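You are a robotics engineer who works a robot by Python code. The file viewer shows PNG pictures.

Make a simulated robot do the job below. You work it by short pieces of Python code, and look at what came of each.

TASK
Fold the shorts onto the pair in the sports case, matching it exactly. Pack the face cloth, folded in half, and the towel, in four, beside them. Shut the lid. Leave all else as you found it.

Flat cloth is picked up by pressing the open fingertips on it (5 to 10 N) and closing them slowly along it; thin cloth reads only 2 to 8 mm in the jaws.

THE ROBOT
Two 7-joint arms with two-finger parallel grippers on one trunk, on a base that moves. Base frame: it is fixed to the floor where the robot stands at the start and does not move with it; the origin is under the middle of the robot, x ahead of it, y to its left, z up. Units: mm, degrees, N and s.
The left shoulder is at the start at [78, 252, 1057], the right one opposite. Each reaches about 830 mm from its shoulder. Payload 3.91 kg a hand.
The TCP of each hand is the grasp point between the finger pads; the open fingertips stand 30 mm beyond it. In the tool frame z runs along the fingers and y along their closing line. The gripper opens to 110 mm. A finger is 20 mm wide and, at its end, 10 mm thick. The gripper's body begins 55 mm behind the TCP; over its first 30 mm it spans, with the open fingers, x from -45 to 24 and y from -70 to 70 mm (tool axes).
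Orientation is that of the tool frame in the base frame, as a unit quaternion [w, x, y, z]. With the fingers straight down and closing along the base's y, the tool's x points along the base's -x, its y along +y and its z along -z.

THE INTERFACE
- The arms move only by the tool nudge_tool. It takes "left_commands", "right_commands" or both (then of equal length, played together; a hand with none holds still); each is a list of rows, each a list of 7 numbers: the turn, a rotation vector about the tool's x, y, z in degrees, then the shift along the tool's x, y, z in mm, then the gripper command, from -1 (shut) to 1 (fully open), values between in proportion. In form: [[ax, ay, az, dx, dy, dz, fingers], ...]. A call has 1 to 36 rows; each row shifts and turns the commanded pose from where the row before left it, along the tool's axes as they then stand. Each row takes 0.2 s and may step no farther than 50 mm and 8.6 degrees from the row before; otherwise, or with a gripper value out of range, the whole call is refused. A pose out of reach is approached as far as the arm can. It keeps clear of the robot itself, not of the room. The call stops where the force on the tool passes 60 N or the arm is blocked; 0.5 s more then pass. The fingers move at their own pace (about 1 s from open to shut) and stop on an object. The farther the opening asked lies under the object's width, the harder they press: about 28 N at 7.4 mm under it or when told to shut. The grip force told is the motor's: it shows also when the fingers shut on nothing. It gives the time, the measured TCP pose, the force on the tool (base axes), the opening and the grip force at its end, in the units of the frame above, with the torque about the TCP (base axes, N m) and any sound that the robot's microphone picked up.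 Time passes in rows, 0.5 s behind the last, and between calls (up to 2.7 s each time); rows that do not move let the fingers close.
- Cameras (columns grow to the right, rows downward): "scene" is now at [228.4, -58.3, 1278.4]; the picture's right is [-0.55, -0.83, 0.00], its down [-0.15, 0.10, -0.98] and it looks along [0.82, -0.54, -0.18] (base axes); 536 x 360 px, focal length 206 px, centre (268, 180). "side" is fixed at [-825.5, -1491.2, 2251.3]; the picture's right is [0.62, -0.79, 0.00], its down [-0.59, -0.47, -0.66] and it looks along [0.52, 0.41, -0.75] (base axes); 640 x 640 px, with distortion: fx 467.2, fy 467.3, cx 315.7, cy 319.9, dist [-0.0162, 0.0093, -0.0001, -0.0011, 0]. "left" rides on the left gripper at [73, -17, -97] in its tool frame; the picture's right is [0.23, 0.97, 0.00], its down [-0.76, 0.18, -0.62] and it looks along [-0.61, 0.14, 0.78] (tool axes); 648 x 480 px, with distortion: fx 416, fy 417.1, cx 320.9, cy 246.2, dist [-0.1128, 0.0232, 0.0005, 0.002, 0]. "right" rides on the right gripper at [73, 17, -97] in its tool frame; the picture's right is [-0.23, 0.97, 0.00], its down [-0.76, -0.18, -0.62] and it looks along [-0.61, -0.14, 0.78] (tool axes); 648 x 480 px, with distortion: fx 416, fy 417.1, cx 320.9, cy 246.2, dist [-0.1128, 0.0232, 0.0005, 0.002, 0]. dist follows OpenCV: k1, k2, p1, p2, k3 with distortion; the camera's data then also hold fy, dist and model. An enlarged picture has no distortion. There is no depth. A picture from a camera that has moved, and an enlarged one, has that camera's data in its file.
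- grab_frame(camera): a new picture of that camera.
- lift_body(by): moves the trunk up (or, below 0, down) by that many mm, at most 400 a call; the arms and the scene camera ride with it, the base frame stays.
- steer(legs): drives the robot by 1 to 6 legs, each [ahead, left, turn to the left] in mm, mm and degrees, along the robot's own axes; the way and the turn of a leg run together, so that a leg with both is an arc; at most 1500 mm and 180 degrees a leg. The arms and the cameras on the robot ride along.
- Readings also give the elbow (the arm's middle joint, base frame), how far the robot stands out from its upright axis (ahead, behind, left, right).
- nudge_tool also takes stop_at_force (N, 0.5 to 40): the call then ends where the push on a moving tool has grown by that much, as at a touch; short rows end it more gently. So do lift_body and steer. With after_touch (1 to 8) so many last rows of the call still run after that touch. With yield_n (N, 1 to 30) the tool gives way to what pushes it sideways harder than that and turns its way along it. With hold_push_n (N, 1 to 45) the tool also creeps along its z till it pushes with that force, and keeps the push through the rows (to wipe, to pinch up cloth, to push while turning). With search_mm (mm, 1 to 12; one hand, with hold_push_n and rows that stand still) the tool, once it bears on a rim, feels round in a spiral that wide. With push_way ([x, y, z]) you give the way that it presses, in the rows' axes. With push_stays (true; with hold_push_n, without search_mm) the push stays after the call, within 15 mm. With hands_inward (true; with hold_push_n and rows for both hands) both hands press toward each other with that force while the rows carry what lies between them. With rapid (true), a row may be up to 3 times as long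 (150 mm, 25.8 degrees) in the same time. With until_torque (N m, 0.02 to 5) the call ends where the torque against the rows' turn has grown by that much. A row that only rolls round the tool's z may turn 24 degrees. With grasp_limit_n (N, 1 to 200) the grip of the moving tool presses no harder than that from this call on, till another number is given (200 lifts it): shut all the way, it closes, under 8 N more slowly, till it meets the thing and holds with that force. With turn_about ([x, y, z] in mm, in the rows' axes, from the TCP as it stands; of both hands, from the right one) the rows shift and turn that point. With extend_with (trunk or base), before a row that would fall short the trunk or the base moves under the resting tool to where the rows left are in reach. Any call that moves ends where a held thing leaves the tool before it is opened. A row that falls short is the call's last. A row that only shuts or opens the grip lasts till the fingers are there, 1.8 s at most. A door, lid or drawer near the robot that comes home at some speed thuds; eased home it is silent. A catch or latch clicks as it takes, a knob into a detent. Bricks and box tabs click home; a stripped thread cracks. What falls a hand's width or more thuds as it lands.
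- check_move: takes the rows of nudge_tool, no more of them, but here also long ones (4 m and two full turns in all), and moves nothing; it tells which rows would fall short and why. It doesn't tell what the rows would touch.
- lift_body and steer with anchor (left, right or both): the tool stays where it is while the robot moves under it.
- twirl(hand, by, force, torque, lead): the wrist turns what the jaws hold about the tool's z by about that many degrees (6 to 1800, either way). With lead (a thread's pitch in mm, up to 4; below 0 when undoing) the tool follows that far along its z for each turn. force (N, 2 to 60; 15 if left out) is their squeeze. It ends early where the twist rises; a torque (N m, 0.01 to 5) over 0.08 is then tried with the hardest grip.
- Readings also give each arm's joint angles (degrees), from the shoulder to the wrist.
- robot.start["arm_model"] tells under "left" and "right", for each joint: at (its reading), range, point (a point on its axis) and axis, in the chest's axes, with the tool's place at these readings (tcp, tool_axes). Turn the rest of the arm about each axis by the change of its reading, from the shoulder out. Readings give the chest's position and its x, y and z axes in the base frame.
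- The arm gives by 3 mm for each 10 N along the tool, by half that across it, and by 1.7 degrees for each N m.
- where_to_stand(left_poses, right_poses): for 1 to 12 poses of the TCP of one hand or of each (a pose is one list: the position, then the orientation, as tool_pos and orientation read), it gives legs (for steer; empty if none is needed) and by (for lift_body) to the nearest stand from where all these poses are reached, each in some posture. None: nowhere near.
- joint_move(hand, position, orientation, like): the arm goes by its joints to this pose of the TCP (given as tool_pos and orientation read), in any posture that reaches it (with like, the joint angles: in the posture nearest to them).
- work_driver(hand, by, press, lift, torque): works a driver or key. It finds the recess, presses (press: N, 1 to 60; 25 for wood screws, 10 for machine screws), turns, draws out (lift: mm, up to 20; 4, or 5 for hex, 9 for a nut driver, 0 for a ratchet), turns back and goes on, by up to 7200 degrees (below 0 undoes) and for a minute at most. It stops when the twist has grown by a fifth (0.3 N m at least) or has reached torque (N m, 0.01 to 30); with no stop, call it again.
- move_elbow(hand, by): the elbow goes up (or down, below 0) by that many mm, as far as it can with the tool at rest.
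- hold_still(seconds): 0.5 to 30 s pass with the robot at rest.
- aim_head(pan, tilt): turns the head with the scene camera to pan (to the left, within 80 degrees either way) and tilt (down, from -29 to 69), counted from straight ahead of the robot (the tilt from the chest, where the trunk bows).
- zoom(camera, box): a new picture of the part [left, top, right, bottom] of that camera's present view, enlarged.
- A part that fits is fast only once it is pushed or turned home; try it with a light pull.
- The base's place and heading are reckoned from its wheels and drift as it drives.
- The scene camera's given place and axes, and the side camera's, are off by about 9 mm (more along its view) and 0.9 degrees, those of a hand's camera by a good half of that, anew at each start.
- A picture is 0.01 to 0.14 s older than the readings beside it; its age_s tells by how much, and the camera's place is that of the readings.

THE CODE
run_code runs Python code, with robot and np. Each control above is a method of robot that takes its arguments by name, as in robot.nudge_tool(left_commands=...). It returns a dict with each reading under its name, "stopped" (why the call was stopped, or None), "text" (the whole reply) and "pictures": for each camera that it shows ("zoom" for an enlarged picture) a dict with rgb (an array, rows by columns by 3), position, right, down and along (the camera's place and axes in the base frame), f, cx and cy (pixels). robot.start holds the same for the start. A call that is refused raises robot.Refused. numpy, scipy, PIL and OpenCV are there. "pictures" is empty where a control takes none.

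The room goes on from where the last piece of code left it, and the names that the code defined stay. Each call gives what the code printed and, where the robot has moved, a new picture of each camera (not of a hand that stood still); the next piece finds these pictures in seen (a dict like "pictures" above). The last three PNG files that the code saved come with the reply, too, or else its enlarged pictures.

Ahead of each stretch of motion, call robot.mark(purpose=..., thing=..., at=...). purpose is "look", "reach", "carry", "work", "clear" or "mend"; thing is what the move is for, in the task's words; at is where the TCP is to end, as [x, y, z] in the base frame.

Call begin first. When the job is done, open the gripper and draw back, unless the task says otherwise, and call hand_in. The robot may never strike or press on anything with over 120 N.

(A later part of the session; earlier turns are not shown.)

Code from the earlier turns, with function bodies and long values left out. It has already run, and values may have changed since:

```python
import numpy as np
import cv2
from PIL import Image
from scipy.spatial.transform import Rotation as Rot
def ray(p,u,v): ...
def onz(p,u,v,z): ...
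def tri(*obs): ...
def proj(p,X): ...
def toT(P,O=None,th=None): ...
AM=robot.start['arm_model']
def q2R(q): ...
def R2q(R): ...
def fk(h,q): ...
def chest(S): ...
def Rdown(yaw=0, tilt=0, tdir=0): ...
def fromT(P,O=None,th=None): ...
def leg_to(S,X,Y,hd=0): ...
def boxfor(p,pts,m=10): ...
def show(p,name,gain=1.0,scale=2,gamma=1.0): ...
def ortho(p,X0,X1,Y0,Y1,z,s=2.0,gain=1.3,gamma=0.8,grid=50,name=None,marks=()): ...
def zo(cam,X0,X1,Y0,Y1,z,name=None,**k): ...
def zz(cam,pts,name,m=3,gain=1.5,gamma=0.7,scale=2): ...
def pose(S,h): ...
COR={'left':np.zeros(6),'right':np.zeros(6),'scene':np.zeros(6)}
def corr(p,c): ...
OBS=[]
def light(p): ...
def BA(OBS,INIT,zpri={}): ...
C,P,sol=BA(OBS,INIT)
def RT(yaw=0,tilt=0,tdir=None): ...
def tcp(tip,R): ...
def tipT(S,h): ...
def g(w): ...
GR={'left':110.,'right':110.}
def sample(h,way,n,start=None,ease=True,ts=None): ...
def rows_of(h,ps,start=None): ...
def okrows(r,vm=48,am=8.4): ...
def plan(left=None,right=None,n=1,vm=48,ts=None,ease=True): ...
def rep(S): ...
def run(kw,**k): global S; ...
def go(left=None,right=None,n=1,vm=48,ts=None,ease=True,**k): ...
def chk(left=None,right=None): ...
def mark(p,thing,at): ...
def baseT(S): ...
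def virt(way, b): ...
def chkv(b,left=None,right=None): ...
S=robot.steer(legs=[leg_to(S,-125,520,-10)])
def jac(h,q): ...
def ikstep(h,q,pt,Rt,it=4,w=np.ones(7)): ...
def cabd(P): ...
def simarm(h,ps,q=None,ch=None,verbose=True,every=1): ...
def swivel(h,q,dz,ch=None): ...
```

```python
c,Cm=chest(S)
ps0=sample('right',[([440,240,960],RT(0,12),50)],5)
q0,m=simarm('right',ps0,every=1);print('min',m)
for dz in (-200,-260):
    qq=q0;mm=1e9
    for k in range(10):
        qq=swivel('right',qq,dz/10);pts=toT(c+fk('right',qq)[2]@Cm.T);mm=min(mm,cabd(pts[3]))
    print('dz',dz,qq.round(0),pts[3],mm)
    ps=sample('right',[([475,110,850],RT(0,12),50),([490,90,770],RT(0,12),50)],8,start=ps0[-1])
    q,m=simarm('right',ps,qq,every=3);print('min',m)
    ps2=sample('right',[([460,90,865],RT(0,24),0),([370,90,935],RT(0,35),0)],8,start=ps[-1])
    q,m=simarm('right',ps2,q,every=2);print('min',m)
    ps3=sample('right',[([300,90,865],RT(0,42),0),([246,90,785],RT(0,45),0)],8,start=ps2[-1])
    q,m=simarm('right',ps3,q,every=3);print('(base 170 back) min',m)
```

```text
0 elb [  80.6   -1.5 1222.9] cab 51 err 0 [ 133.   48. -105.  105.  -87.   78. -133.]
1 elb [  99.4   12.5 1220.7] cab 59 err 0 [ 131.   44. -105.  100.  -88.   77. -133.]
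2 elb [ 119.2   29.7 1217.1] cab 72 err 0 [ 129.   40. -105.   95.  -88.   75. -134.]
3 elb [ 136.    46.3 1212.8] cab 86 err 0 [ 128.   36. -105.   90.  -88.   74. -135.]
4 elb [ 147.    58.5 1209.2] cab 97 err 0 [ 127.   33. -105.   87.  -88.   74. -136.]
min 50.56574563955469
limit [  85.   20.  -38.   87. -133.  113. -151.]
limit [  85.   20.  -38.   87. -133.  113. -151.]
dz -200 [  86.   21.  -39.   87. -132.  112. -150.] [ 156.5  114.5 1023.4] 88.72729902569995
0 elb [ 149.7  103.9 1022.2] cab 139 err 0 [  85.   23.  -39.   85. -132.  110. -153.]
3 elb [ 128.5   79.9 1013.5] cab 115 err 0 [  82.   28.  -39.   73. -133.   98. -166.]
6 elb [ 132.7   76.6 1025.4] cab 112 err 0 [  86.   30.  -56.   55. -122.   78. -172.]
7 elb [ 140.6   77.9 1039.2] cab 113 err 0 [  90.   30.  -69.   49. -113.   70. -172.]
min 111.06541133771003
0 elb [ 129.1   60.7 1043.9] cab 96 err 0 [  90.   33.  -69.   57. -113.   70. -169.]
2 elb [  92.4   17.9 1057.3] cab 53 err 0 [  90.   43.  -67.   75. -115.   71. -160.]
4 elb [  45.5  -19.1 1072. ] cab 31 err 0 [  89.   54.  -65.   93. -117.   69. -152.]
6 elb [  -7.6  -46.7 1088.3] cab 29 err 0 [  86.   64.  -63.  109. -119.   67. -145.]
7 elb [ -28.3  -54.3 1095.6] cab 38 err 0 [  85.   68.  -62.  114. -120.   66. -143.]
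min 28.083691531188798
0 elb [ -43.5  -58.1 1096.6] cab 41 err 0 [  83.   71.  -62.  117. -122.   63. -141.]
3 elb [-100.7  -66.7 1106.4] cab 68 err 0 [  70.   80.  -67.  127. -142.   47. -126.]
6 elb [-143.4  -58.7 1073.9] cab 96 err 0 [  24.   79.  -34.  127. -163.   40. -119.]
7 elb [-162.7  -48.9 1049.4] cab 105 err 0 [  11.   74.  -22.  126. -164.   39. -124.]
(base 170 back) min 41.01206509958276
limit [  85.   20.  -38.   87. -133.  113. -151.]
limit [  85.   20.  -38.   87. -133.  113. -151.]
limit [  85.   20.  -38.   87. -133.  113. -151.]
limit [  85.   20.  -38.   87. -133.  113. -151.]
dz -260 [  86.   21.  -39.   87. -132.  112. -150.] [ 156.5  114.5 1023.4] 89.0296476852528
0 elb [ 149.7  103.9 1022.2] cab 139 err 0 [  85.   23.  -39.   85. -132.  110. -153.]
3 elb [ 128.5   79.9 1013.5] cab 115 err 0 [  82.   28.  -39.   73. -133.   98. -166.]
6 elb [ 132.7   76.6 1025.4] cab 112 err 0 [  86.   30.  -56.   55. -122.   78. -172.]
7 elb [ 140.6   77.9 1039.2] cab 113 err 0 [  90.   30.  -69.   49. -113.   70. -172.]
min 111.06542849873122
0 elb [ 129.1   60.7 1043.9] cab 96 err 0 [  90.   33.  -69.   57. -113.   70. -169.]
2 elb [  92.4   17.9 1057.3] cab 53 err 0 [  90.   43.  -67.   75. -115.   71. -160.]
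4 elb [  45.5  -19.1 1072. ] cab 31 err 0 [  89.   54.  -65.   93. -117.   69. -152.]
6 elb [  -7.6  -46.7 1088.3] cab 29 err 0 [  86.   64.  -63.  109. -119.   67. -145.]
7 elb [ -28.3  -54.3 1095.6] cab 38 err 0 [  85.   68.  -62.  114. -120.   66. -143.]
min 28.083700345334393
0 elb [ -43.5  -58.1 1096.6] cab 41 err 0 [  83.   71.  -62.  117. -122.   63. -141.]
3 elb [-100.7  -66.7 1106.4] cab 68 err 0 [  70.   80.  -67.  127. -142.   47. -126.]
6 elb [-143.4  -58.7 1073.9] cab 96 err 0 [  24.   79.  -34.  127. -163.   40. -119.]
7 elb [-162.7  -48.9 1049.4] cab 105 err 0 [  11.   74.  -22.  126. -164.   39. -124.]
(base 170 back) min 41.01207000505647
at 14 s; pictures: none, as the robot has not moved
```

```python
def chest_at(b):
    X0,Y0,h0=baseT(S);c,Cm=chest(S);Q=Rot.from_euler('z',b[2]-h0,degrees=True).as_matrix()
    return Q@(c-fromT([X0,Y0,0]))+fromT([b[0],b[1],0]),Q@Cm
def simbase(h,q,ps,b0,b1,n=6):
    mn=1e9
    for s in np.linspace(0,1,n+1)[1:]:
        q,m=simarm(h,[ps],q,ch=chest_at(np.array(b0)*(1-s)+np.array(b1)*s),verbose=s==1);mn=min(mn,m)
    return q,mn
q=swivel('right',S['right_joint angles'],115);print(q.round(0))
ps=sample('right',[([465,115,880],RT(-8,12),50),([490,95,770],RT(-8,12),50)],12)
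q,m=simarm('right',ps,q,every=4);print('min',m)
ps2=sample('right',[([478,95,840],RT(-5,12),0),([432,95,905],RT(0,12),0)],6,start=ps[-1])
q,m=simarm('right',ps2,q,every=2);print('min',m)
b1=(-225,550,-10)
q,m=simbase('right',q,ps2[-1],baseT(S),b1);print('min',m)
ps3=sample('right',[([360,95,950],RT(0,20),0),([283,95,960],RT(0,30),0),([150,95,910],RT(0,40),0),([76,95,785],RT(0,45),0)],14,start=ps2[-1])
q,m=simarm('right',ps3,q,ch=chest_at(b1),every=2);print('min',m)
chkv(b1,[([375,375,855],RT(0,15),0),([283,375,890],RT(0,30),0),([154,375,785],RT(0,45),0)],None)
chkv(b1,[([375,375,855],RT(-15,25),0),([283,375,890],RT(0,30),0),([154,375,785],RT(0,45),0)],None)
```

```text
limit [ 162.   36. -145.  107.  -66.   53. -139.]
[ 161.   37. -144.  107.  -67.   54. -138.]
0 elb [  71.8   45.9 1331.3] cab 161 err 0 [ 159.   36. -144.  104.  -67.   54. -140.]
4 elb [ 125.5   60.2 1275. ] cab 128 err 0 [ 143.   32. -142.   83.  -65.   51. -149.]
8 elb [ 165.7   80.7 1193.2] cab 116 err 0 [ 126.   27. -139.   62.  -62.   47. -157.]
11 elb [ 177.6   96.8 1139.7] cab 132 err 0 [ 116.   24. -137.   51.  -60.   45. -163.]
min 114.14658390153123
0 elb [ 174.5   90.7 1155.1] cab 126 err 0 [ 119.   25. -137.   54.  -60.   46. -163.]
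2 elb [ 158.1   71.1 1200.1] cab 107 err 0 [ 127.   29. -138.   64.  -62.   48. -162.]
4 elb [ 127.5   46.5 1242.1] cab 96 err 0 [ 137.   35. -140.   76.  -64.   50. -161.]
5 elb [ 114.4   37.8 1254.5] cab 94 err 0 [ 140.   37. -141.   81.  -66.   50. -160.]
min 94.37377162618193
0 elb [  64.7  104.5 1146.4] cab 140 err 12 [ 114.   30.  -96.   46.  -89.   72. -172.]
min 100.75308295147227
0 elb [  52.7   88.  1150.8] cab 124 err 2 [ 114.   33.  -94.   51.  -90.   72. -172.]
2 elb [  -4.7   30.9 1164.9] cab 84 err 0 [ 117.   47.  -94.   75.  -94.   70. -161.]
4 elb [ -90.2  -17.5 1164.4] cab 81 err 0 [ 118.   64.  -95.  101. -102.   63. -150.]
6 elb [-181.4  -38.6 1154.8] cab 112 err 0 [ 116.   80.  -96.  121. -113.   57. -142.]
8 elb [-261.4  -35.8 1149.7] cab 148 err 0 [ 110.   94. -102.  134. -129.   46. -135.]
10 elb [-293.1  -29.3 1150.1] cab 177 err 0 [ 104.   99. -111.  137. -150.   36. -124.]
12 elb [-302.5  -26.3 1138.3] cab 190 err 9 [ 113.  100. -130.  133. -164.   29. -117.]
13 elb [-299.5  -27.3 1139.4] cab 187 err 18 [ 111.   99. -130.  131. -164.   26. -117.]
min 76.50970578808271
(-225, 550, -10) every row is in reach
(-225, 550, -10) every row is in reach
at 14 s; pictures: scene, side
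```

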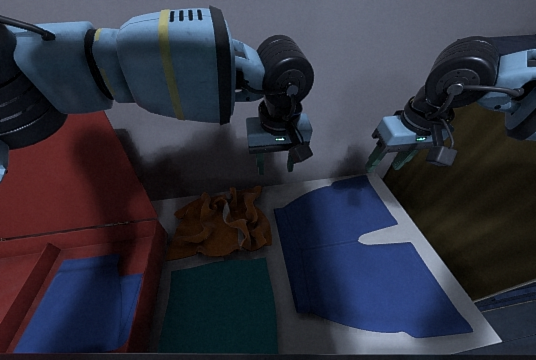

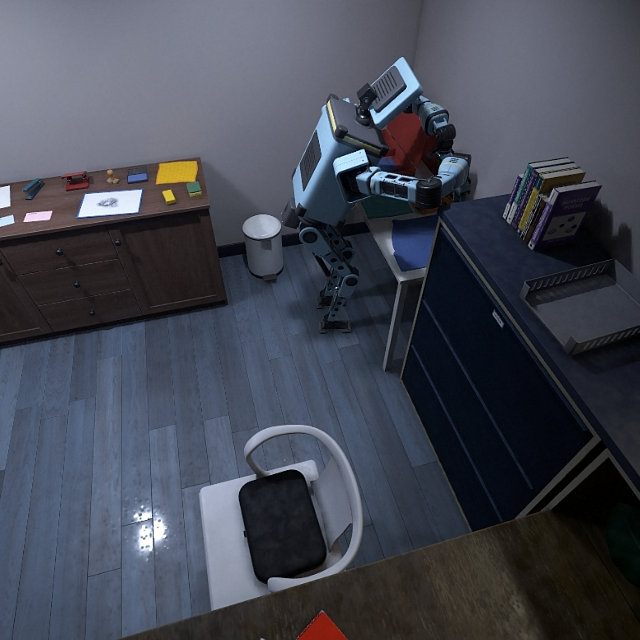

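```python
PB={k:robot.grab_frame(camera=k)['pictures'][k] for k in('left','right','scene')}
GR['left']=GR['right']=54
mark('mend','shorts',tipT(S,'right'))
S=robot.move_elbow(hand='right',by=105);rep(S)
Rw=[([462,110,850],RT(-8,12),50)];Lw=[([400,378,850],RT(0,10),50)]
q,m=simarm('right',sample('right',Rw,7),every=3);print('min',m)
if m>85:
    mark('reach','shorts',[490,95,770])
    go(left=Lw,right=Rw,n=7)
```

```text
t 15.7 stopped None
left tip [382.1 420.7 993.8] z [0.14, 0.0, -0.99] x [-0.99, 0.04, -0.14] w 54.0 gf 0.1 F [-0.2 -0.   0.2] elb [ 296.4  722.6 1241. ] q [130.5, 8.3, -100.7, 86.1, -82.1, 82.3, -96.0]
right tip [348.9 181.9 994.5] z [0.19, -0.01, -0.98] x [-0.98, 0.04, -0.19] w 54.0 gf 0.1 F [ 0.1 -0.1 -0.1] elb [  63.3   37.8 1331.8] q [159.8, 38.4, -141.9, 107.2, -68.6, 55.6, -137.7]
['the right forearm leant on something, up to 13 N', 'stops so far: 1']
0 elb [  72.9   39.1 1323.6] cab 153 err 0 [ 157.   38. -142.  105.  -69.   54. -138.]
3 elb [ 118.1   49.  1273.3] cab 118 err 0 [ 144.   34. -142.   89.  -70.   49. -143.]
6 elb [ 152.3   65.3 1215.8] cab 105 err 0 [ 131.   30. -139.   71.  -66.   47. -151.]
min 104.92138677682402
t 17.5 stopped None
left tip [399.6 377.9 849.9] z [0.18, -0.0, -0.98] x [-0.98, -0.0, -0.18] w 50.9 gf 0.0 F [-0.3  0.   0.6] elb [ 296.9  665.8 1155. ] q [117.3, -1.4, -108.9, 73.5, -92.9, 71.6, -93.4]
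right tip [462.3 109.8 850.5] z [0.21, -0.03, -0.98] x [-0.97, 0.13, -0.21] w 50.9 gf 0.1 F [-0.1 -0.1  0.1] elb [ 141.3   43.5 1184. ] q [124.9, 35.4, -124.5, 72.0, -79.3, 55.2, -148.2]
["left joints allow a turn about the tool's z of: [70.0, -270.0]", "right joints allow a turn about the tool's z of: [320.0, -20.0]", 'stops so far: 1']
at 17 s; pictures: scene, right, left, side
```

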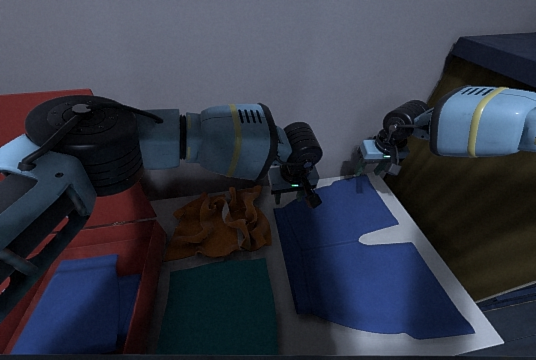

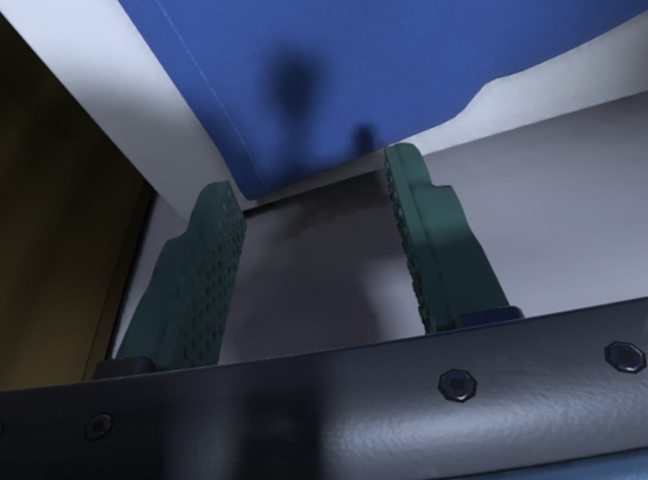

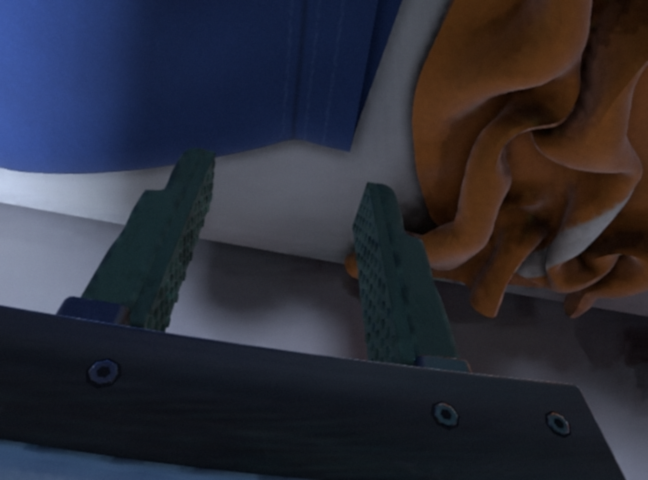

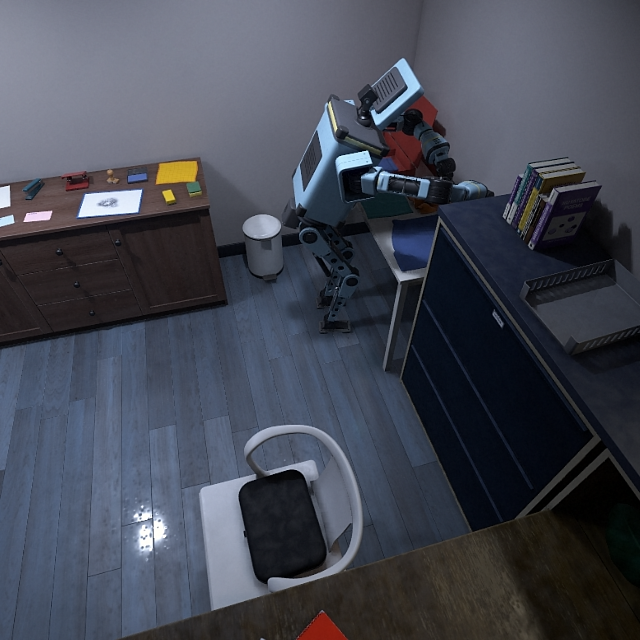

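```python
PC={k:robot.grab_frame(camera=k)['pictures'][k] for k in('left','right','scene')}
def crop(p,u,v,r=20,s=8,gain=2.0):
    im=cv2.getRectSubPix(p['rgb'],(2*r+1,2*r+1),(float(u),float(v)))
    im=cv2.resize(np.clip(255*(im/255.*gain)**0.7,0,255).astype(np.uint8),None,fx=s,fy=s,interpolation=cv2.INTER_CUBIC)
    c=im.shape[0]//2;cv2.circle(im,(c,c),3,(255,0,255),1);return im
new=[('right',PC['right'],(251,200),'hemF'),('left',PC['left'],(350,151),'waistF'),('right',PB['right'],(603,24),'waistF'),('left',PB['left'],(291,63),'waistF')]
Image.fromarray(np.hstack([crop(p,*uv) for _,p,uv,_ in new])).save('a.png')
for cam,p,uv,k in new: OBS.append((cam,light(p),np.array(uv,float)+0.5,k,2.0))
INIT=P
C,P,sol=BA(OBS,INIT)
for c in C: print(c,C[c].round(2).tolist())
for k in P: print(k,toT(P[k]))
```

```text
rms 0.5957401222332823 max 2.865338627366503
left [10.32, -1.76, 2.85, -0.1, 0.16, 0.06]
right [0.71, -0.44, 6.45, 0.04, 0.84, 0.05]
scene [-0.29, 5.07, 1.25, -0.4, -0.16, -0.18]
waistF [429.7 410.  775.8]
hemF [508.6  59.1 790.8]
hemFi [308.9  56.6 783. ]
hemNi [251.3  56.5 784.2]
crotch [282.3 194.2 775.3]
seam [285.  358.6 772.4]
tealBR [281.8 458.3 771.7]
tabBR [520.5  13.8 784.5]
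towA [314.1 435.9 769.6]
mWL [365.4 988.3 769.1]
mWR [361.1 850.1 767.3]
mH [295.6 774.8 769.3]
towB [321.4 726.5 761.5]
at 17 s; pictures: a.png
```

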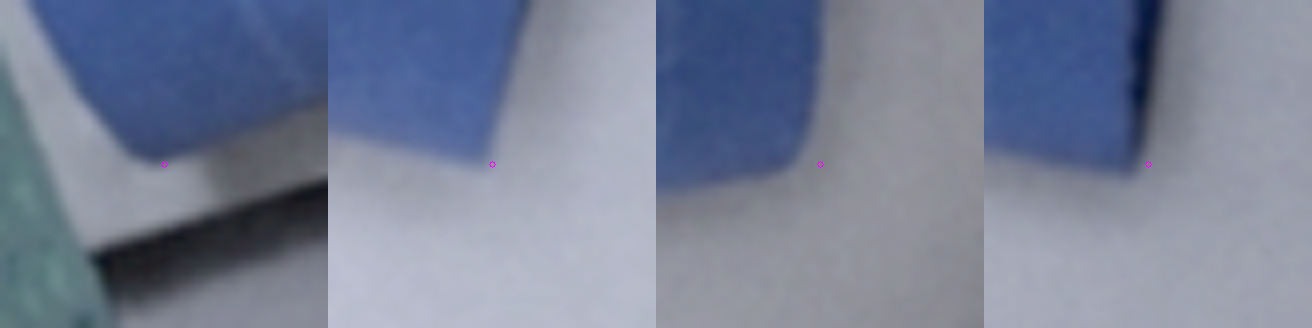

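```python
go(left=[([407,374,796],RT(0,10),48)],right=[([481,98,798],RT(-8,12),48)],n=4)
def still(w,n): return [[0,0,0,0,0,0,g(w)]]*n
run(dict(left_commands=still(48,14),right_commands=still(48,14)),hold_push_n=7)
```

```text
t 18.7 stopped None
left tip [406.9 373.8 795.6] z [0.17, 0.0, -0.98] x [-0.98, -0.0, -0.17] w 48.0 gf 0.0 F [-0.1  0.1  0.5] elb [ 290.6  652.5 1120. ] q [111.4, -4.1, -111.5, 66.7, -95.7, 67.7, -95.6]
right tip [481.3  96.9 798. ] z [0.21, -0.03, -0.98] x [-0.97, 0.14, -0.21] w 48.0 gf 0.0 F [0.2 0.  0.4] elb [ 157.8   63.  1142. ] q [116.3, 31.2, -122.4, 59.8, -77.8, 52.4, -154.3]
["left joints allow a turn about the tool's z of: [70.0, -270.0]", "right joints allow a turn about the tool's z of: [330.0, -10.0]", 'stops so far: 1']
t 21.6 stopped None
left tip [411.6 374.1 764.6] z [0.18, -0.0, -0.98] x [-0.98, -0.0, -0.18] w 48.0 gf 0.2 F [-1.8  0.5  6.1] elb [ 285.5  644.7 1098. ] q [107.7, -5.6, -112.8, 61.6, -97.0, 65.4, -97.7]
right tip [487.3  96.4 767.1] z [0.21, -0.03, -0.98] x [-0.97, 0.14, -0.21] w 48.0 gf 0.1 F [-1.5 -0.8  7.5] elb [ 166.6   78.3 1116.8] q [111.3, 28.2, -121.0, 52.9, -77.0, 50.8, -157.5]
["left joints allow a turn about the tool's z of: [70.0, -270.0]", "right joints allow a turn about the tool's z of: [330.0, -10.0]", 'stops so far: 1']
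at 22 s; pictures: scene, right, left, side
```

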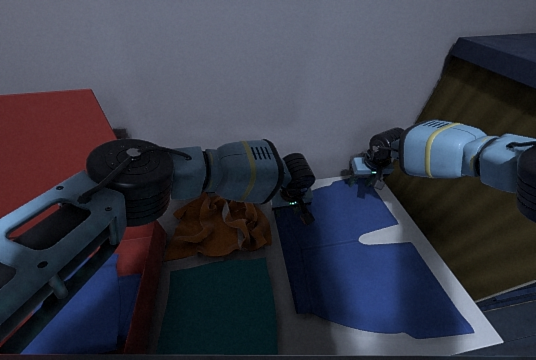

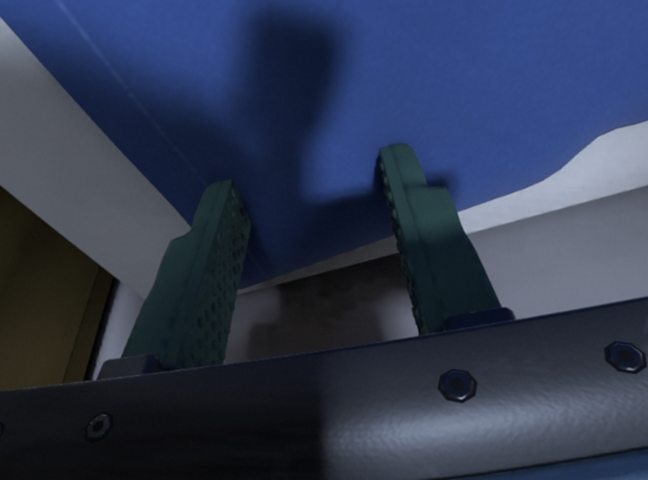

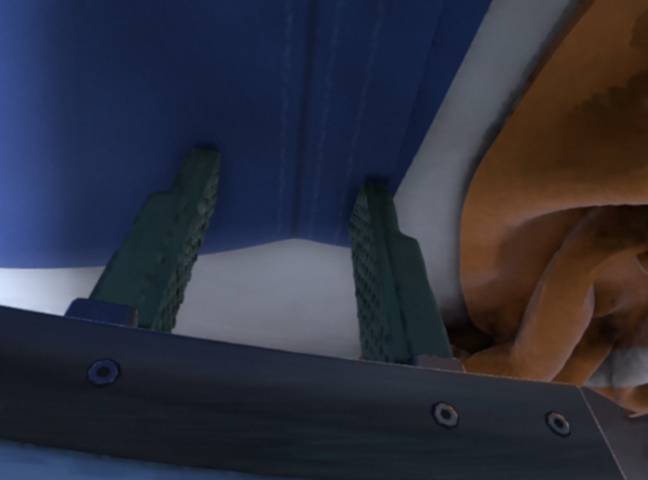

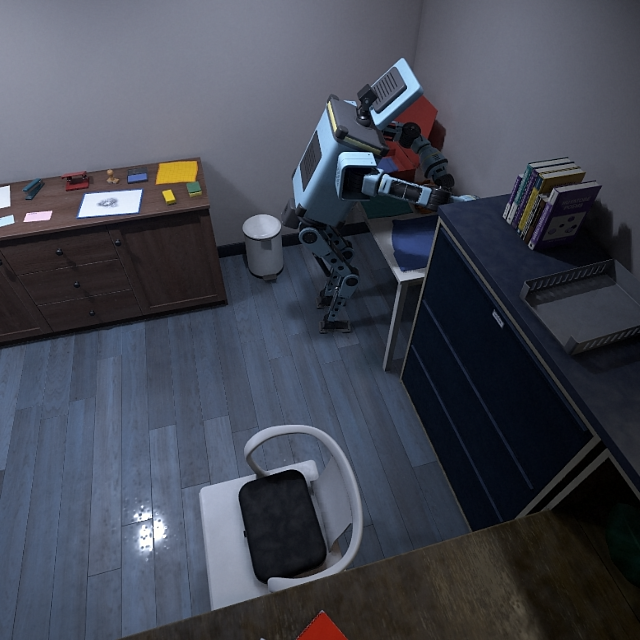

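```python
def closing(w0,dy,n=9,hold=3,dx=0):
    return [[0,0,0,dx/n,dy/n,0,g(w0*(1-(i+1)/n))] for i in range(n)]+[[0,0,0,0,0,0,-1.]]*hold
mark('work','shorts',[411,360,765])
run(dict(left_commands=closing(48,-15),right_commands=closing(48,15)),hold_push_n=7)
```

```text
t 24.4 stopped None
left tip [412.5 359.2 764.7] z [0.17, 0.0, -0.98] x [-0.98, 0.0, -0.17] w 7.4 gf 10.6 F [-0.3  2.3  8.2] elb [ 278.5  628.6 1093.9] q [106.8, -8.5, -112.2, 57.1, -96.2, 66.0, -99.7]
right tip [490.3 110.2 767.1] z [0.21, -0.04, -0.98] x [-0.97, 0.14, -0.21] w 8.6 gf 10.9 F [-1.1 -1.8  6.4] elb [ 170.2   83.5 1116.9] q [111.5, 27.1, -121.1, 53.5, -77.8, 50.9, -155.5]
["left joints allow a turn about the tool's z of: [70.0, -270.0]", "right joints allow a turn about the tool's z of: [330.0, -10.0]", 'stops so far: 1']
at 24 s; pictures: scene, right, left, side
```

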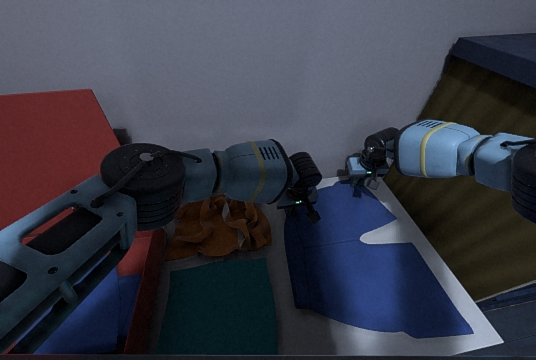

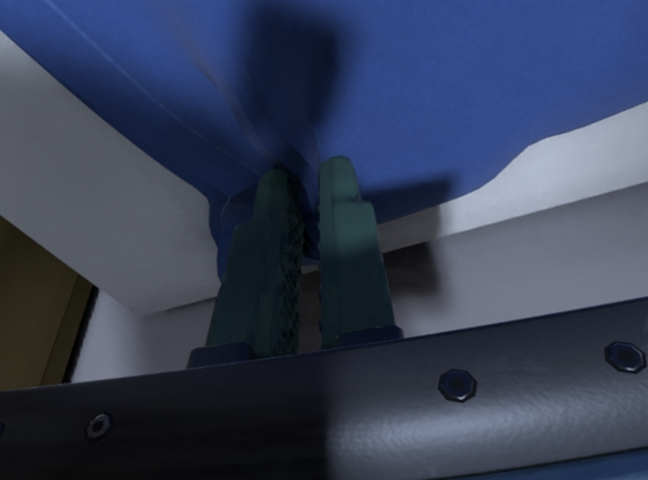

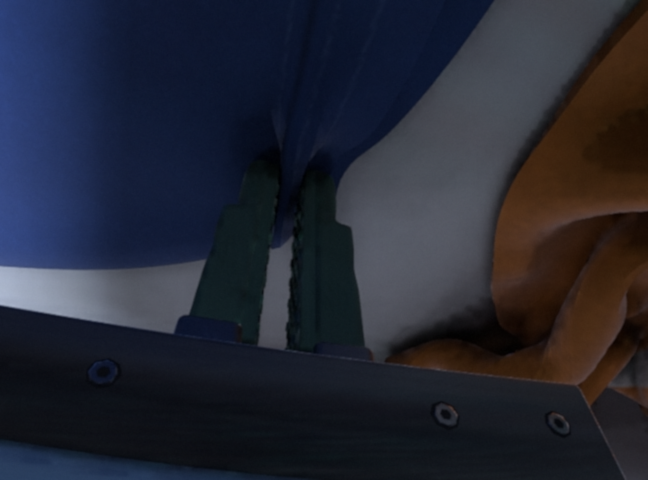

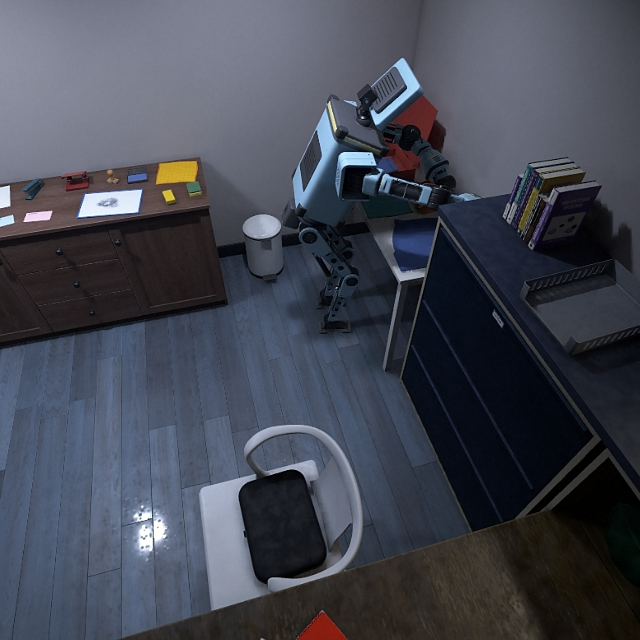

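```python
ZT=762
zpri={k:(ZT+d,s) for k,(d,s) in dict(tabBR=(0,2),hemFi=(5,3),hemNi=(5,3),crotch=(4,3),seam=(5,3),tealBR=(3,2),towA=(3,3),towB=(3,3),waistF=(8,4),hemF=(8,4)).items()}
OBS=[(a,b,c,d,e if not(isinstance(d,str) and d=='hemF' and a=='right') else 5.0) for a,b,c,d,e in OBS]
C,P,sol=BA(OBS,P,zpri)
for c in C: print(c,C[c].round(2).tolist());COR[c]=C[c]
for k in P: print(k,toT(P[k]))
AM['right']['range'][2]=[-124,124]
for tgt,tl in [([445,110,880],12),([430,110,900],12),([430,110,900],0)]:
    ps2=sample('right',[([482,110,825],RT(-8,12),0),(tgt,RT(-8,tl),0)],6)
    q,m=simarm('right',ps2,every=9);print('min',m)
```

```text
rms 0.6264037943136755 max 2.6655589545841614
left [9.6, -2.06, 2.7, -0.21, 0.43, 0.09]
right [0.93, -0.66, 6.34, -0.05, 0.76, 0.07]
scene [0.71, 5.35, 2.38, -0.43, -0.42, 0.16]
waistF [432.1 411.2 771.7]
hemF [523.   48.5 770.9]
hemFi [313.6  50.5 767.7]
hemNi [254.9  50.2 768.4]
crotch [285.1 192.9 765.5]
seam [287.2 359.6 765.9]
tealBR [284.3 460.3 764.9]
tabBR [534.9   2.1 762.8]
towA [316.5 437.4 763.9]
mWL [364.1 987.8 774.8]
mWR [360.5 851.3 770.6]
mH [295.4 776.4 771.6]
towB [321.  728.1 764.6]
0 elb [ 167.    78.6 1128.6] cab 114 err 0 [ 114.   28. -121.   56.  -78.   52. -155.]
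5 elb [ 123.2   29.  1200.6] cab 66 err 0 [ 129.   39. -123.   78.  -81.   58. -145.]
min 65.82596792482141
0 elb [ 166.4   77.4 1130.7] cab 112 err 0 [ 114.   28. -121.   56.  -78.   52. -155.]
5 elb [ 109.1   18.5 1213.6] cab 61 err 0 [ 132.   42. -124.   83.  -82.   60. -144.]
min 60.70890773888542
0 elb [ 166.4   77.4 1130.7] cab 112 err 0 [ 114.   28. -121.   56.  -78.   52. -155.]
5 elb [ 139.2   46.3 1201.3] cab 83 err 0 [ 128.   35. -121.   69.  -71.   73. -154.]
min 82.9375335710616
at 24 s; pictures: none, as the robot has not moved
```

```python
Rw=[([485,110,820],RT(-8,10),0),([462,110,872],RT(-8,8),0)];Lw=[([409,359,800],RT(0,10),0),([396,359,836],RT(0,14),0)]
q,m=simarm('right',sample('right',Rw,6),every=9)
assert m>78
mark('work','shorts',[80,110,775])
go(left=Lw,right=Rw,n=6)
b=baseT(S)
S=robot.steer(legs=[leg_to(S,b[0]-130,b[1],b[2])]);rep(S);print(baseT(S))
```

```text
0 elb [ 168.4   81.1 1126. ] cab 116 err 0 [ 113.   28. -121.   55.  -77.   53. -156.]
5 elb [ 145.4   50.8 1186.1] cab 86 err 0 [ 125.   34. -121.   67.  -76.   63. -152.]
t 26.0 stopped None
left tip [396.1 358.6 832.8] z [0.24, -0.0, -0.97] x [-0.97, 0.0, -0.24] w 5.5 gf 5.6 F [-0.4 -0.3 -0.3] elb [ 289.5  645.5 1146. ] q [114.9, -5.2, -110.7, 71.3, -97.6, 69.7, -90.0]
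right tip [461.5 110.7 869.2] z [0.14, -0.01, -0.99] x [-0.98, 0.14, -0.14] w 3.4 gf 28.1 F [-0.2  0.3 -0.3] elb [ 145.7   50.8 1185.1] q [123.6, 34.1, -120.6, 67.1, -76.0, 62.7, -152.2]
["left joints allow a turn about the tool's z of: [80.0, -290.0]", "right joints allow a turn about the tool's z of: [330.0, -20.0]", 'stops so far: 1']
t 27.9 stopped None
left tip [267.9 359.4 832.4] z [0.24, -0.0, -0.97] x [-0.97, 0.0, -0.24] w 5.5 gf 5.4 F [-0.1 -0.3 -0.1] elb [ 159.4  646.4 1146.1] q [114.9, -5.2, -110.7, 71.1, -97.6, 69.8, -90.1]
right tip [333.5 112.  868.5] z [0.13, -0.01, -0.99] x [-0.98, 0.14, -0.13] w 3.4 gf 28.2 F [-0.2  0.2 -0.5] elb [  18.2   51.6 1184.9] q [123.6, 34.0, -120.6, 67.0, -76.0, 62.7, -152.2]
['stops so far: 1']
(np.float64(-255.12556525257384), np.float64(521.6475783079558), np.float64(-9.399999999999999))
at 28 s; pictures: scene, right, left, side
```

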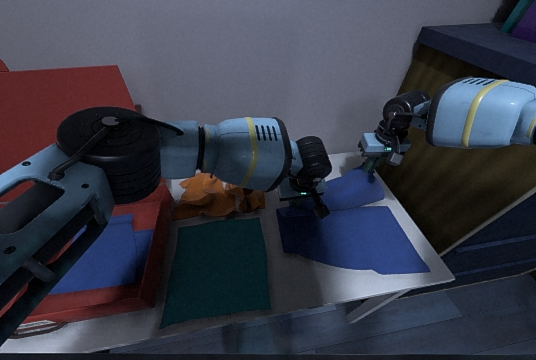

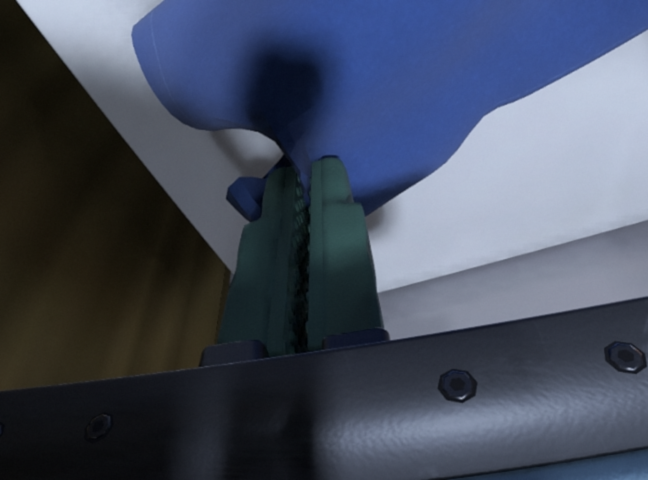

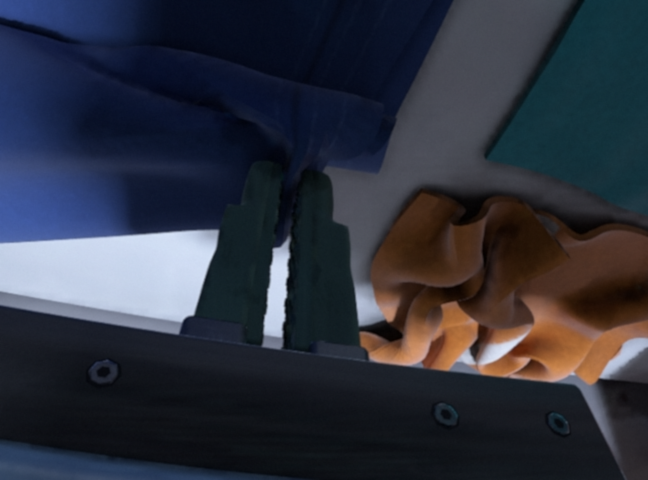

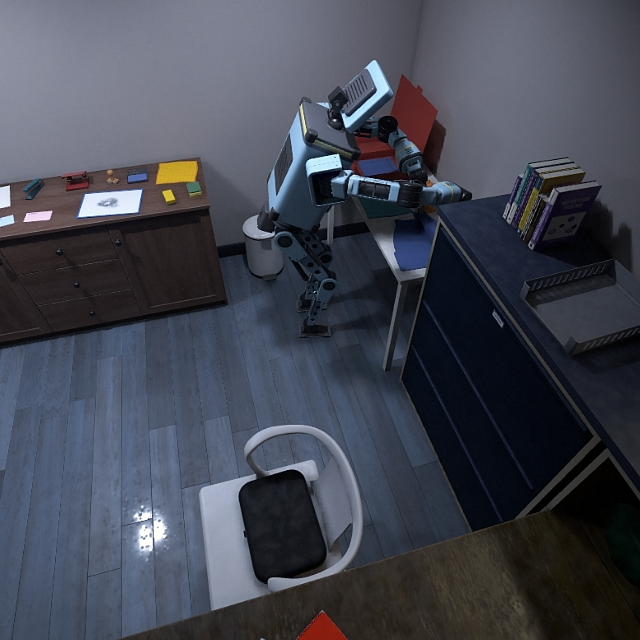

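```python
Rw=[([250,110,915],RT(-4,20),0),([150,110,882],RT(0,35),0),([88,110,800],RT(0,45),0)]
Lw=[([232,359,850],RT(0,25),0),([192,359,828],RT(0,36),0),([166,359,793],RT(0,45),0)]
q,m=simarm('right',sample('right',Rw,14,ts=[0,1,2,3]),every=2);print(m)
kw=plan(Lw,Rw,14,ts=[0,1,2,3]);r=robot.check_move(**kw);print(r['text'])
if m>75 and 'every row' in r['text']: run(kw)
```

```text
0 elb [   5.6   38.4 1195.5] cab 91 err 0 [ 126.   37. -121.   73.  -78.   61. -150.]
2 elb [ -30.7    8.4 1215.9] cab 81 err 0 [ 132.   45. -124.   88.  -85.   58. -143.]
4 elb [ -79.6  -24.6 1216.7] cab 86 err 0 [ 136.   55. -124.  103.  -96.   56. -135.]
6 elb [-144.9  -55.9 1190.8] cab 113 err 0 [ 135.   68. -124.  120. -114.   54. -127.]
8 elb [-210.  -70. 1158.] cab 151 err 0 [ 128.   80. -124.  132. -134.   50. -121.]
10 elb [-243.4  -70.9 1141.4] cab 180 err 0 [ 117.   85. -124.  136. -154.   45. -112.]
12 elb [-259.9  -69.1 1125.5] cab 189 err 8 [  69.   87.  -82.  135. -164.   42. -109.]
13 elb [-274.1  -62.6 1089.7] cab 194 err 12 [  21.   82.  -34.  134. -164.   43. -116.]
81.00345823696166
every row is in reach
t 33.5 stopped None
left tip [163.9 358.  793.3] z [0.71, -0.0, -0.71] x [-0.71, 0.01, -0.71] w 5.5 gf 6.5 F [-2.4 -2.9 -0.8] elb [ 131.4  595.2 1104.9] q [108.4, -15.6, -122.1, 94.1, -135.6, 89.5, -46.6]
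right tip [ 87.2 111.3 800.7] z [0.71, 0.01, -0.7] x [-0.7, -0.0, -0.71] w 3.6 gf 28.0 F [1.3 3.6 0.2] elb [-330.5  -34.1 1033. ] q [-6.2, 68.2, -4.4, 134.3, -163.5, 43.8, -130.0]
["left joints allow a turn about the tool's z of: [10.0, -240.0]", "right joints allow a turn about the tool's z of: [190.0, -40.0]", 'stops so far: 1']
at 33 s; pictures: scene, right, left, side
```

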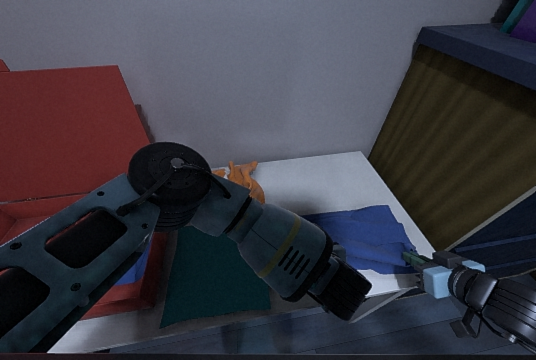

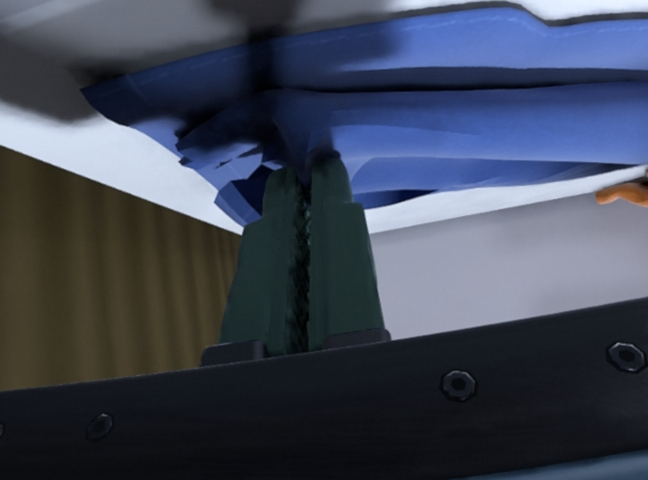

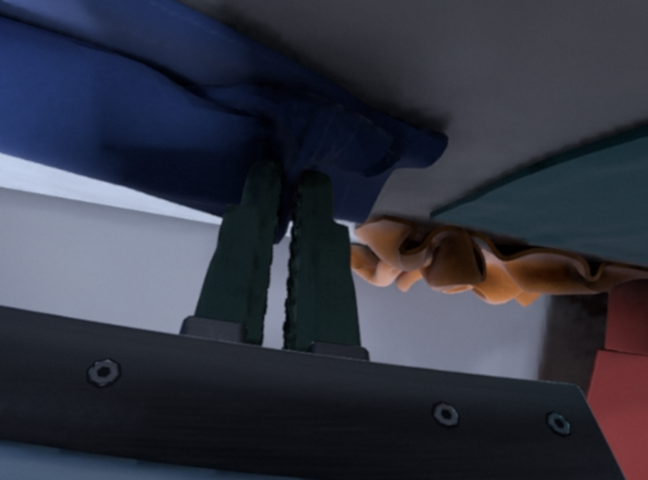

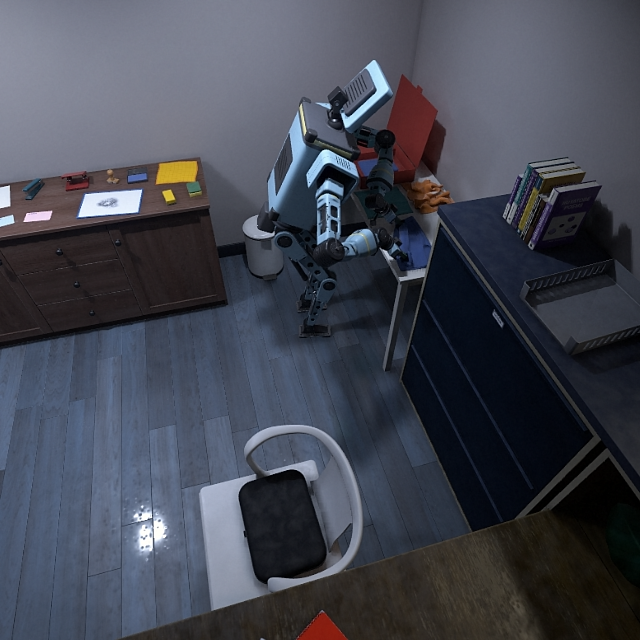

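```python
def pic(cam):
    p=robot.grab_frame(camera=cam)['pictures'][cam]
    return corr(p,COR[cam]) if cam in COR else p
def zoomc(cam,pts,m=3):
    p=pic(cam);zp=robot.zoom(camera=cam,box=boxfor(p,pts,m))['pictures']['zoom']
    return corr(zp,COR[cam]) if cam in COR else zp
def zo(cam,X0,X1,Y0,Y1,z,name=None,**k):
    zp=zoomc(cam,[[x,y,z] for x in(X0,X1) for y in(Y0,Y1)],2);ortho(zp,X0,X1,Y0,Y1,z,name=name,**k);return zp
def zz(cam,pts,name,m=3,gain=1.5,gamma=0.7,scale=2):
    zp=zoomc(cam,pts,m);show(zp,name,gain,scale,gamma);return zp
def bx(X0,X1,Y0,Y1,z=770): return [[x,y,z] for x in(X0,X1) for y in(Y0,Y1)]
zz('scene',bx(30,320,20,300),'a.png')
zz('side',bx(10,320,20,430,790),'b.png',scale=1.5,gain=2)
Image.fromarray(np.hstack([np.clip(255*(pic(h)['rgb']/255.*1.8)**0.7,0,255).astype(np.uint8)[::-1,::-1] for h in('left','right')])).save('c.png')
```

```text
at 34 s; pictures: a.png, b.png, c.png
```

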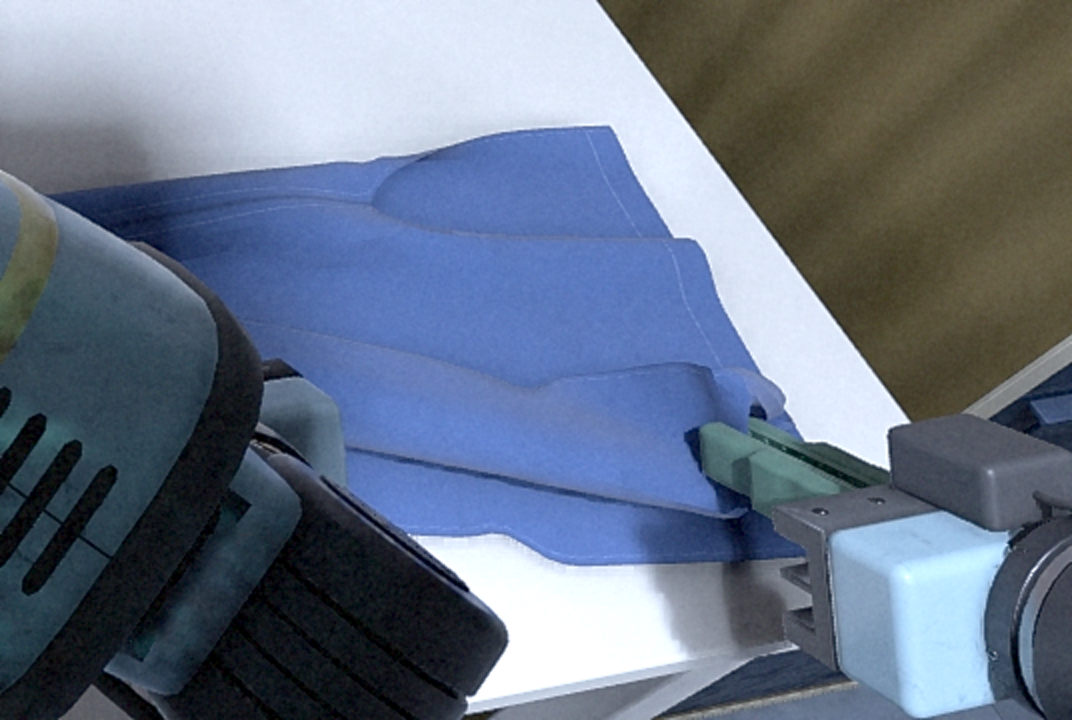

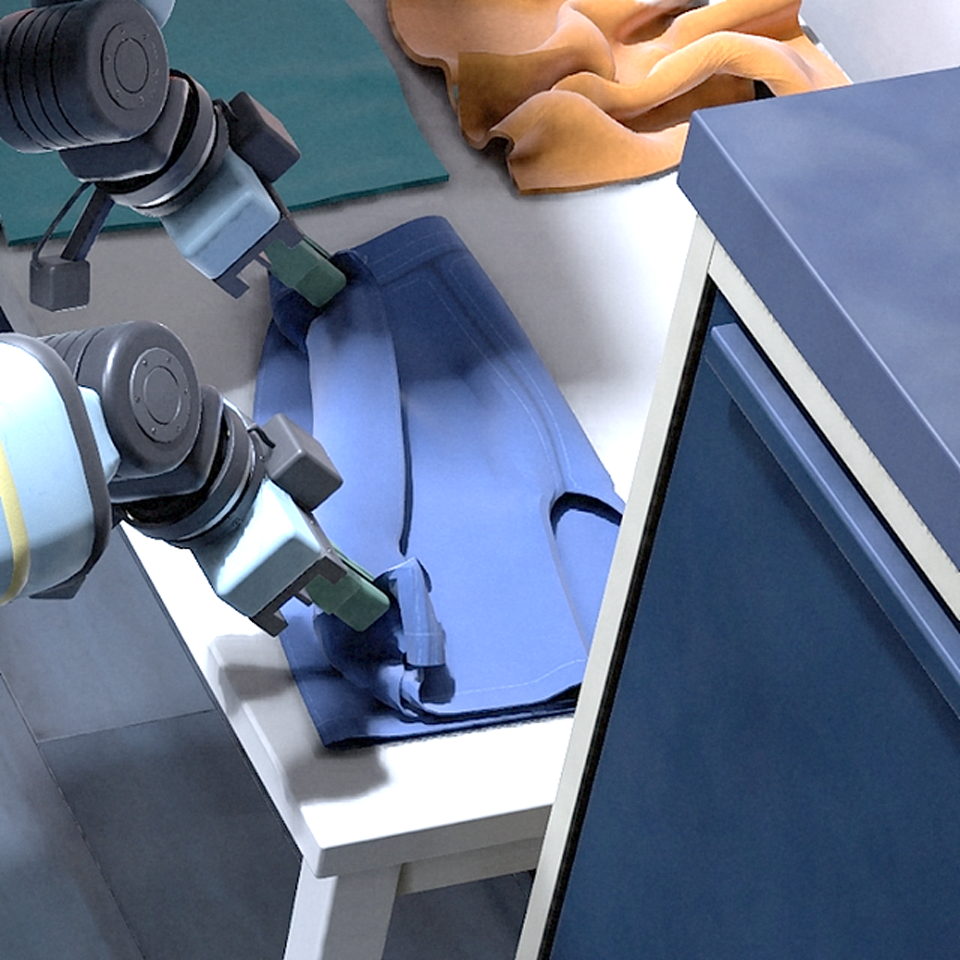

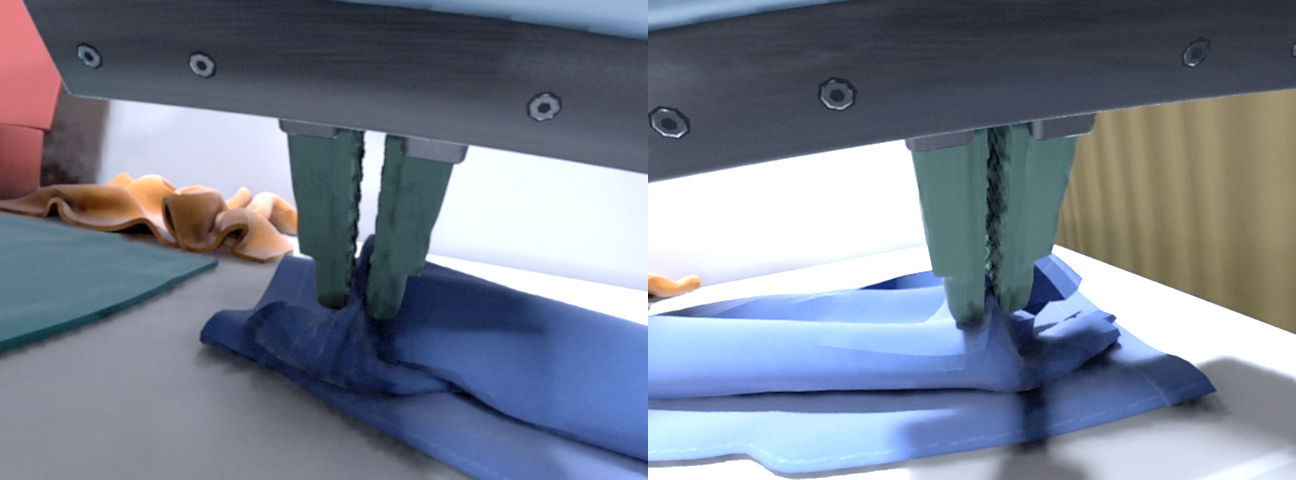

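```python
AM['right']['range'][2]=[-147,147]
for th in (90,100):
    Rw=[([160,113,900],RT(0,62),0),([285,116,962],RT(0,th),0)]
    Lw=[([205,355,850],RT(0,62),0),([286,352,888],RT(0,th),0)]
    kw=plan(Lw,Rw,12,ts=[0,1,2]);print(th,robot.check_move(**kw)['text'])
    q,m=simarm('right',sample('right',Rw,12,ts=[0,1,2]),every=4);print(m)
    q,m=simarm('left',sample('left',Lw,12,ts=[0,1,2]),every=4)
    chk(Lw+[([200,355,845],RT(0,75),0),([162,358,795],RT(0,58),0)],Rw+[([150,113,900],RT(0,85),0),([82,110,795],RT(0,75),0)])
print(toT(onz(pic('scene'),454,281,762)),toT(onz(pic('scene'),160,329,762)),toT(onz(pic('scene'),100,347,762)))
```

```text
90 left hand would fall short: row 11, 12 (row 11: the arm would meet the robot's body; short by 10.0 mm and 3.0 degrees; another posture of the arm reaches the last pose; with extend_with the robot looks for a place from which the rows are in reach)
0 elb [-333.6  -32.  1030.9] cab 208 err 0 [  -7.   67.   -2.  135. -164.   44. -131.]
4 elb [-322.7  -24.3 1007.4] cab 194 err 0 [   1.   63.    0.  137. -164.   44. -133.]
8 elb [-278.4   59.2  894.4] cab 164 err 0 [  17.   39.   -1.  127. -164.   36. -156.]
11 elb [-227.3  101.3  864.2] cab 152 err 0 [  27.   28.   -3.  116. -163.   24. -166.]
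151.7156657593806
0 elb [ 130.6  592.6 1108.3] cab 400 err 0 [ 109.  -16. -122.   94. -136.   91.  -46.]
4 elb [ 126.6  581.6 1127.7] cab 398 err 0 [ 113.  -18. -125.   94. -140.   97.  -44.]
8 elb [ 113.8  562.6 1129.5] cab 391 err 0 [ 114.  -23. -134.   87. -150.  102.  -40.]
11 elb [ 111.7  564.1 1107.5] cab 387 err 0 [ 110.  -23. -138.   78. -159.  104.  -42.]
left hand would fall short: row 2, 3 (row 2: the arm would meet the robot's body; short by 20.0 mm and 7.0 degrees; another posture of the arm reaches the last pose; with extend_with the robot looks for a place from which the rows are in reach)
100 left hand would fall short: row 9, 10, 11, 12 (row 9: the arm would meet the robot's body; short by 7.0 mm and 3.0 degrees; another posture of the arm reaches the last pose; with extend_with the robot looks for a place from which the rows are in reach)
0 elb [-333.6  -32.  1030.9] cab 208 err 0 [  -7.   67.   -2.  135. -164.   44. -131.]
4 elb [-322.7  -24.3 1007.4] cab 194 err 0 [   1.   63.    0.  137. -164.   44. -133.]
8 elb [-286.7   89.9  874.5] cab 166 err 0 [  15.   32.    2.  125. -163.   28. -164.]
11 elb [-232.   121.9  853.5] cab 151 err 0 [  25.   25.   -2.  111. -163.    8. -171.]
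151.42316584583898
0 elb [ 130.6  592.6 1108.3] cab 400 err 0 [ 109.  -16. -122.   94. -136.   91.  -46.]
4 elb [ 126.6  581.6 1127.7] cab 398 err 0 [ 113.  -18. -125.   94. -140.   97.  -44.]
8 elb [ 114.1  570.  1097.8] cab 392 err 0 [ 108.  -21. -133.   84. -160.  108.  -44.]
11 elb [ 112.1  566.1 1101.5] cab 403 err 19 [ 109.  -23. -142.   78. -163.  108.  -39.]
left hand would fall short: row 2, 3 (row 2: the arm would meet the robot's body; short by 37.0 mm and 17.0 degrees; another posture of the arm reaches the last pose; with extend_with the robot looks for a place from which the rows are in reach)
[ 18.5   5.7 762. ] [ 37.9 716.3 762. ] [ 26.5 835.5 762. ]
at 34 s; pictures: scene, side
```

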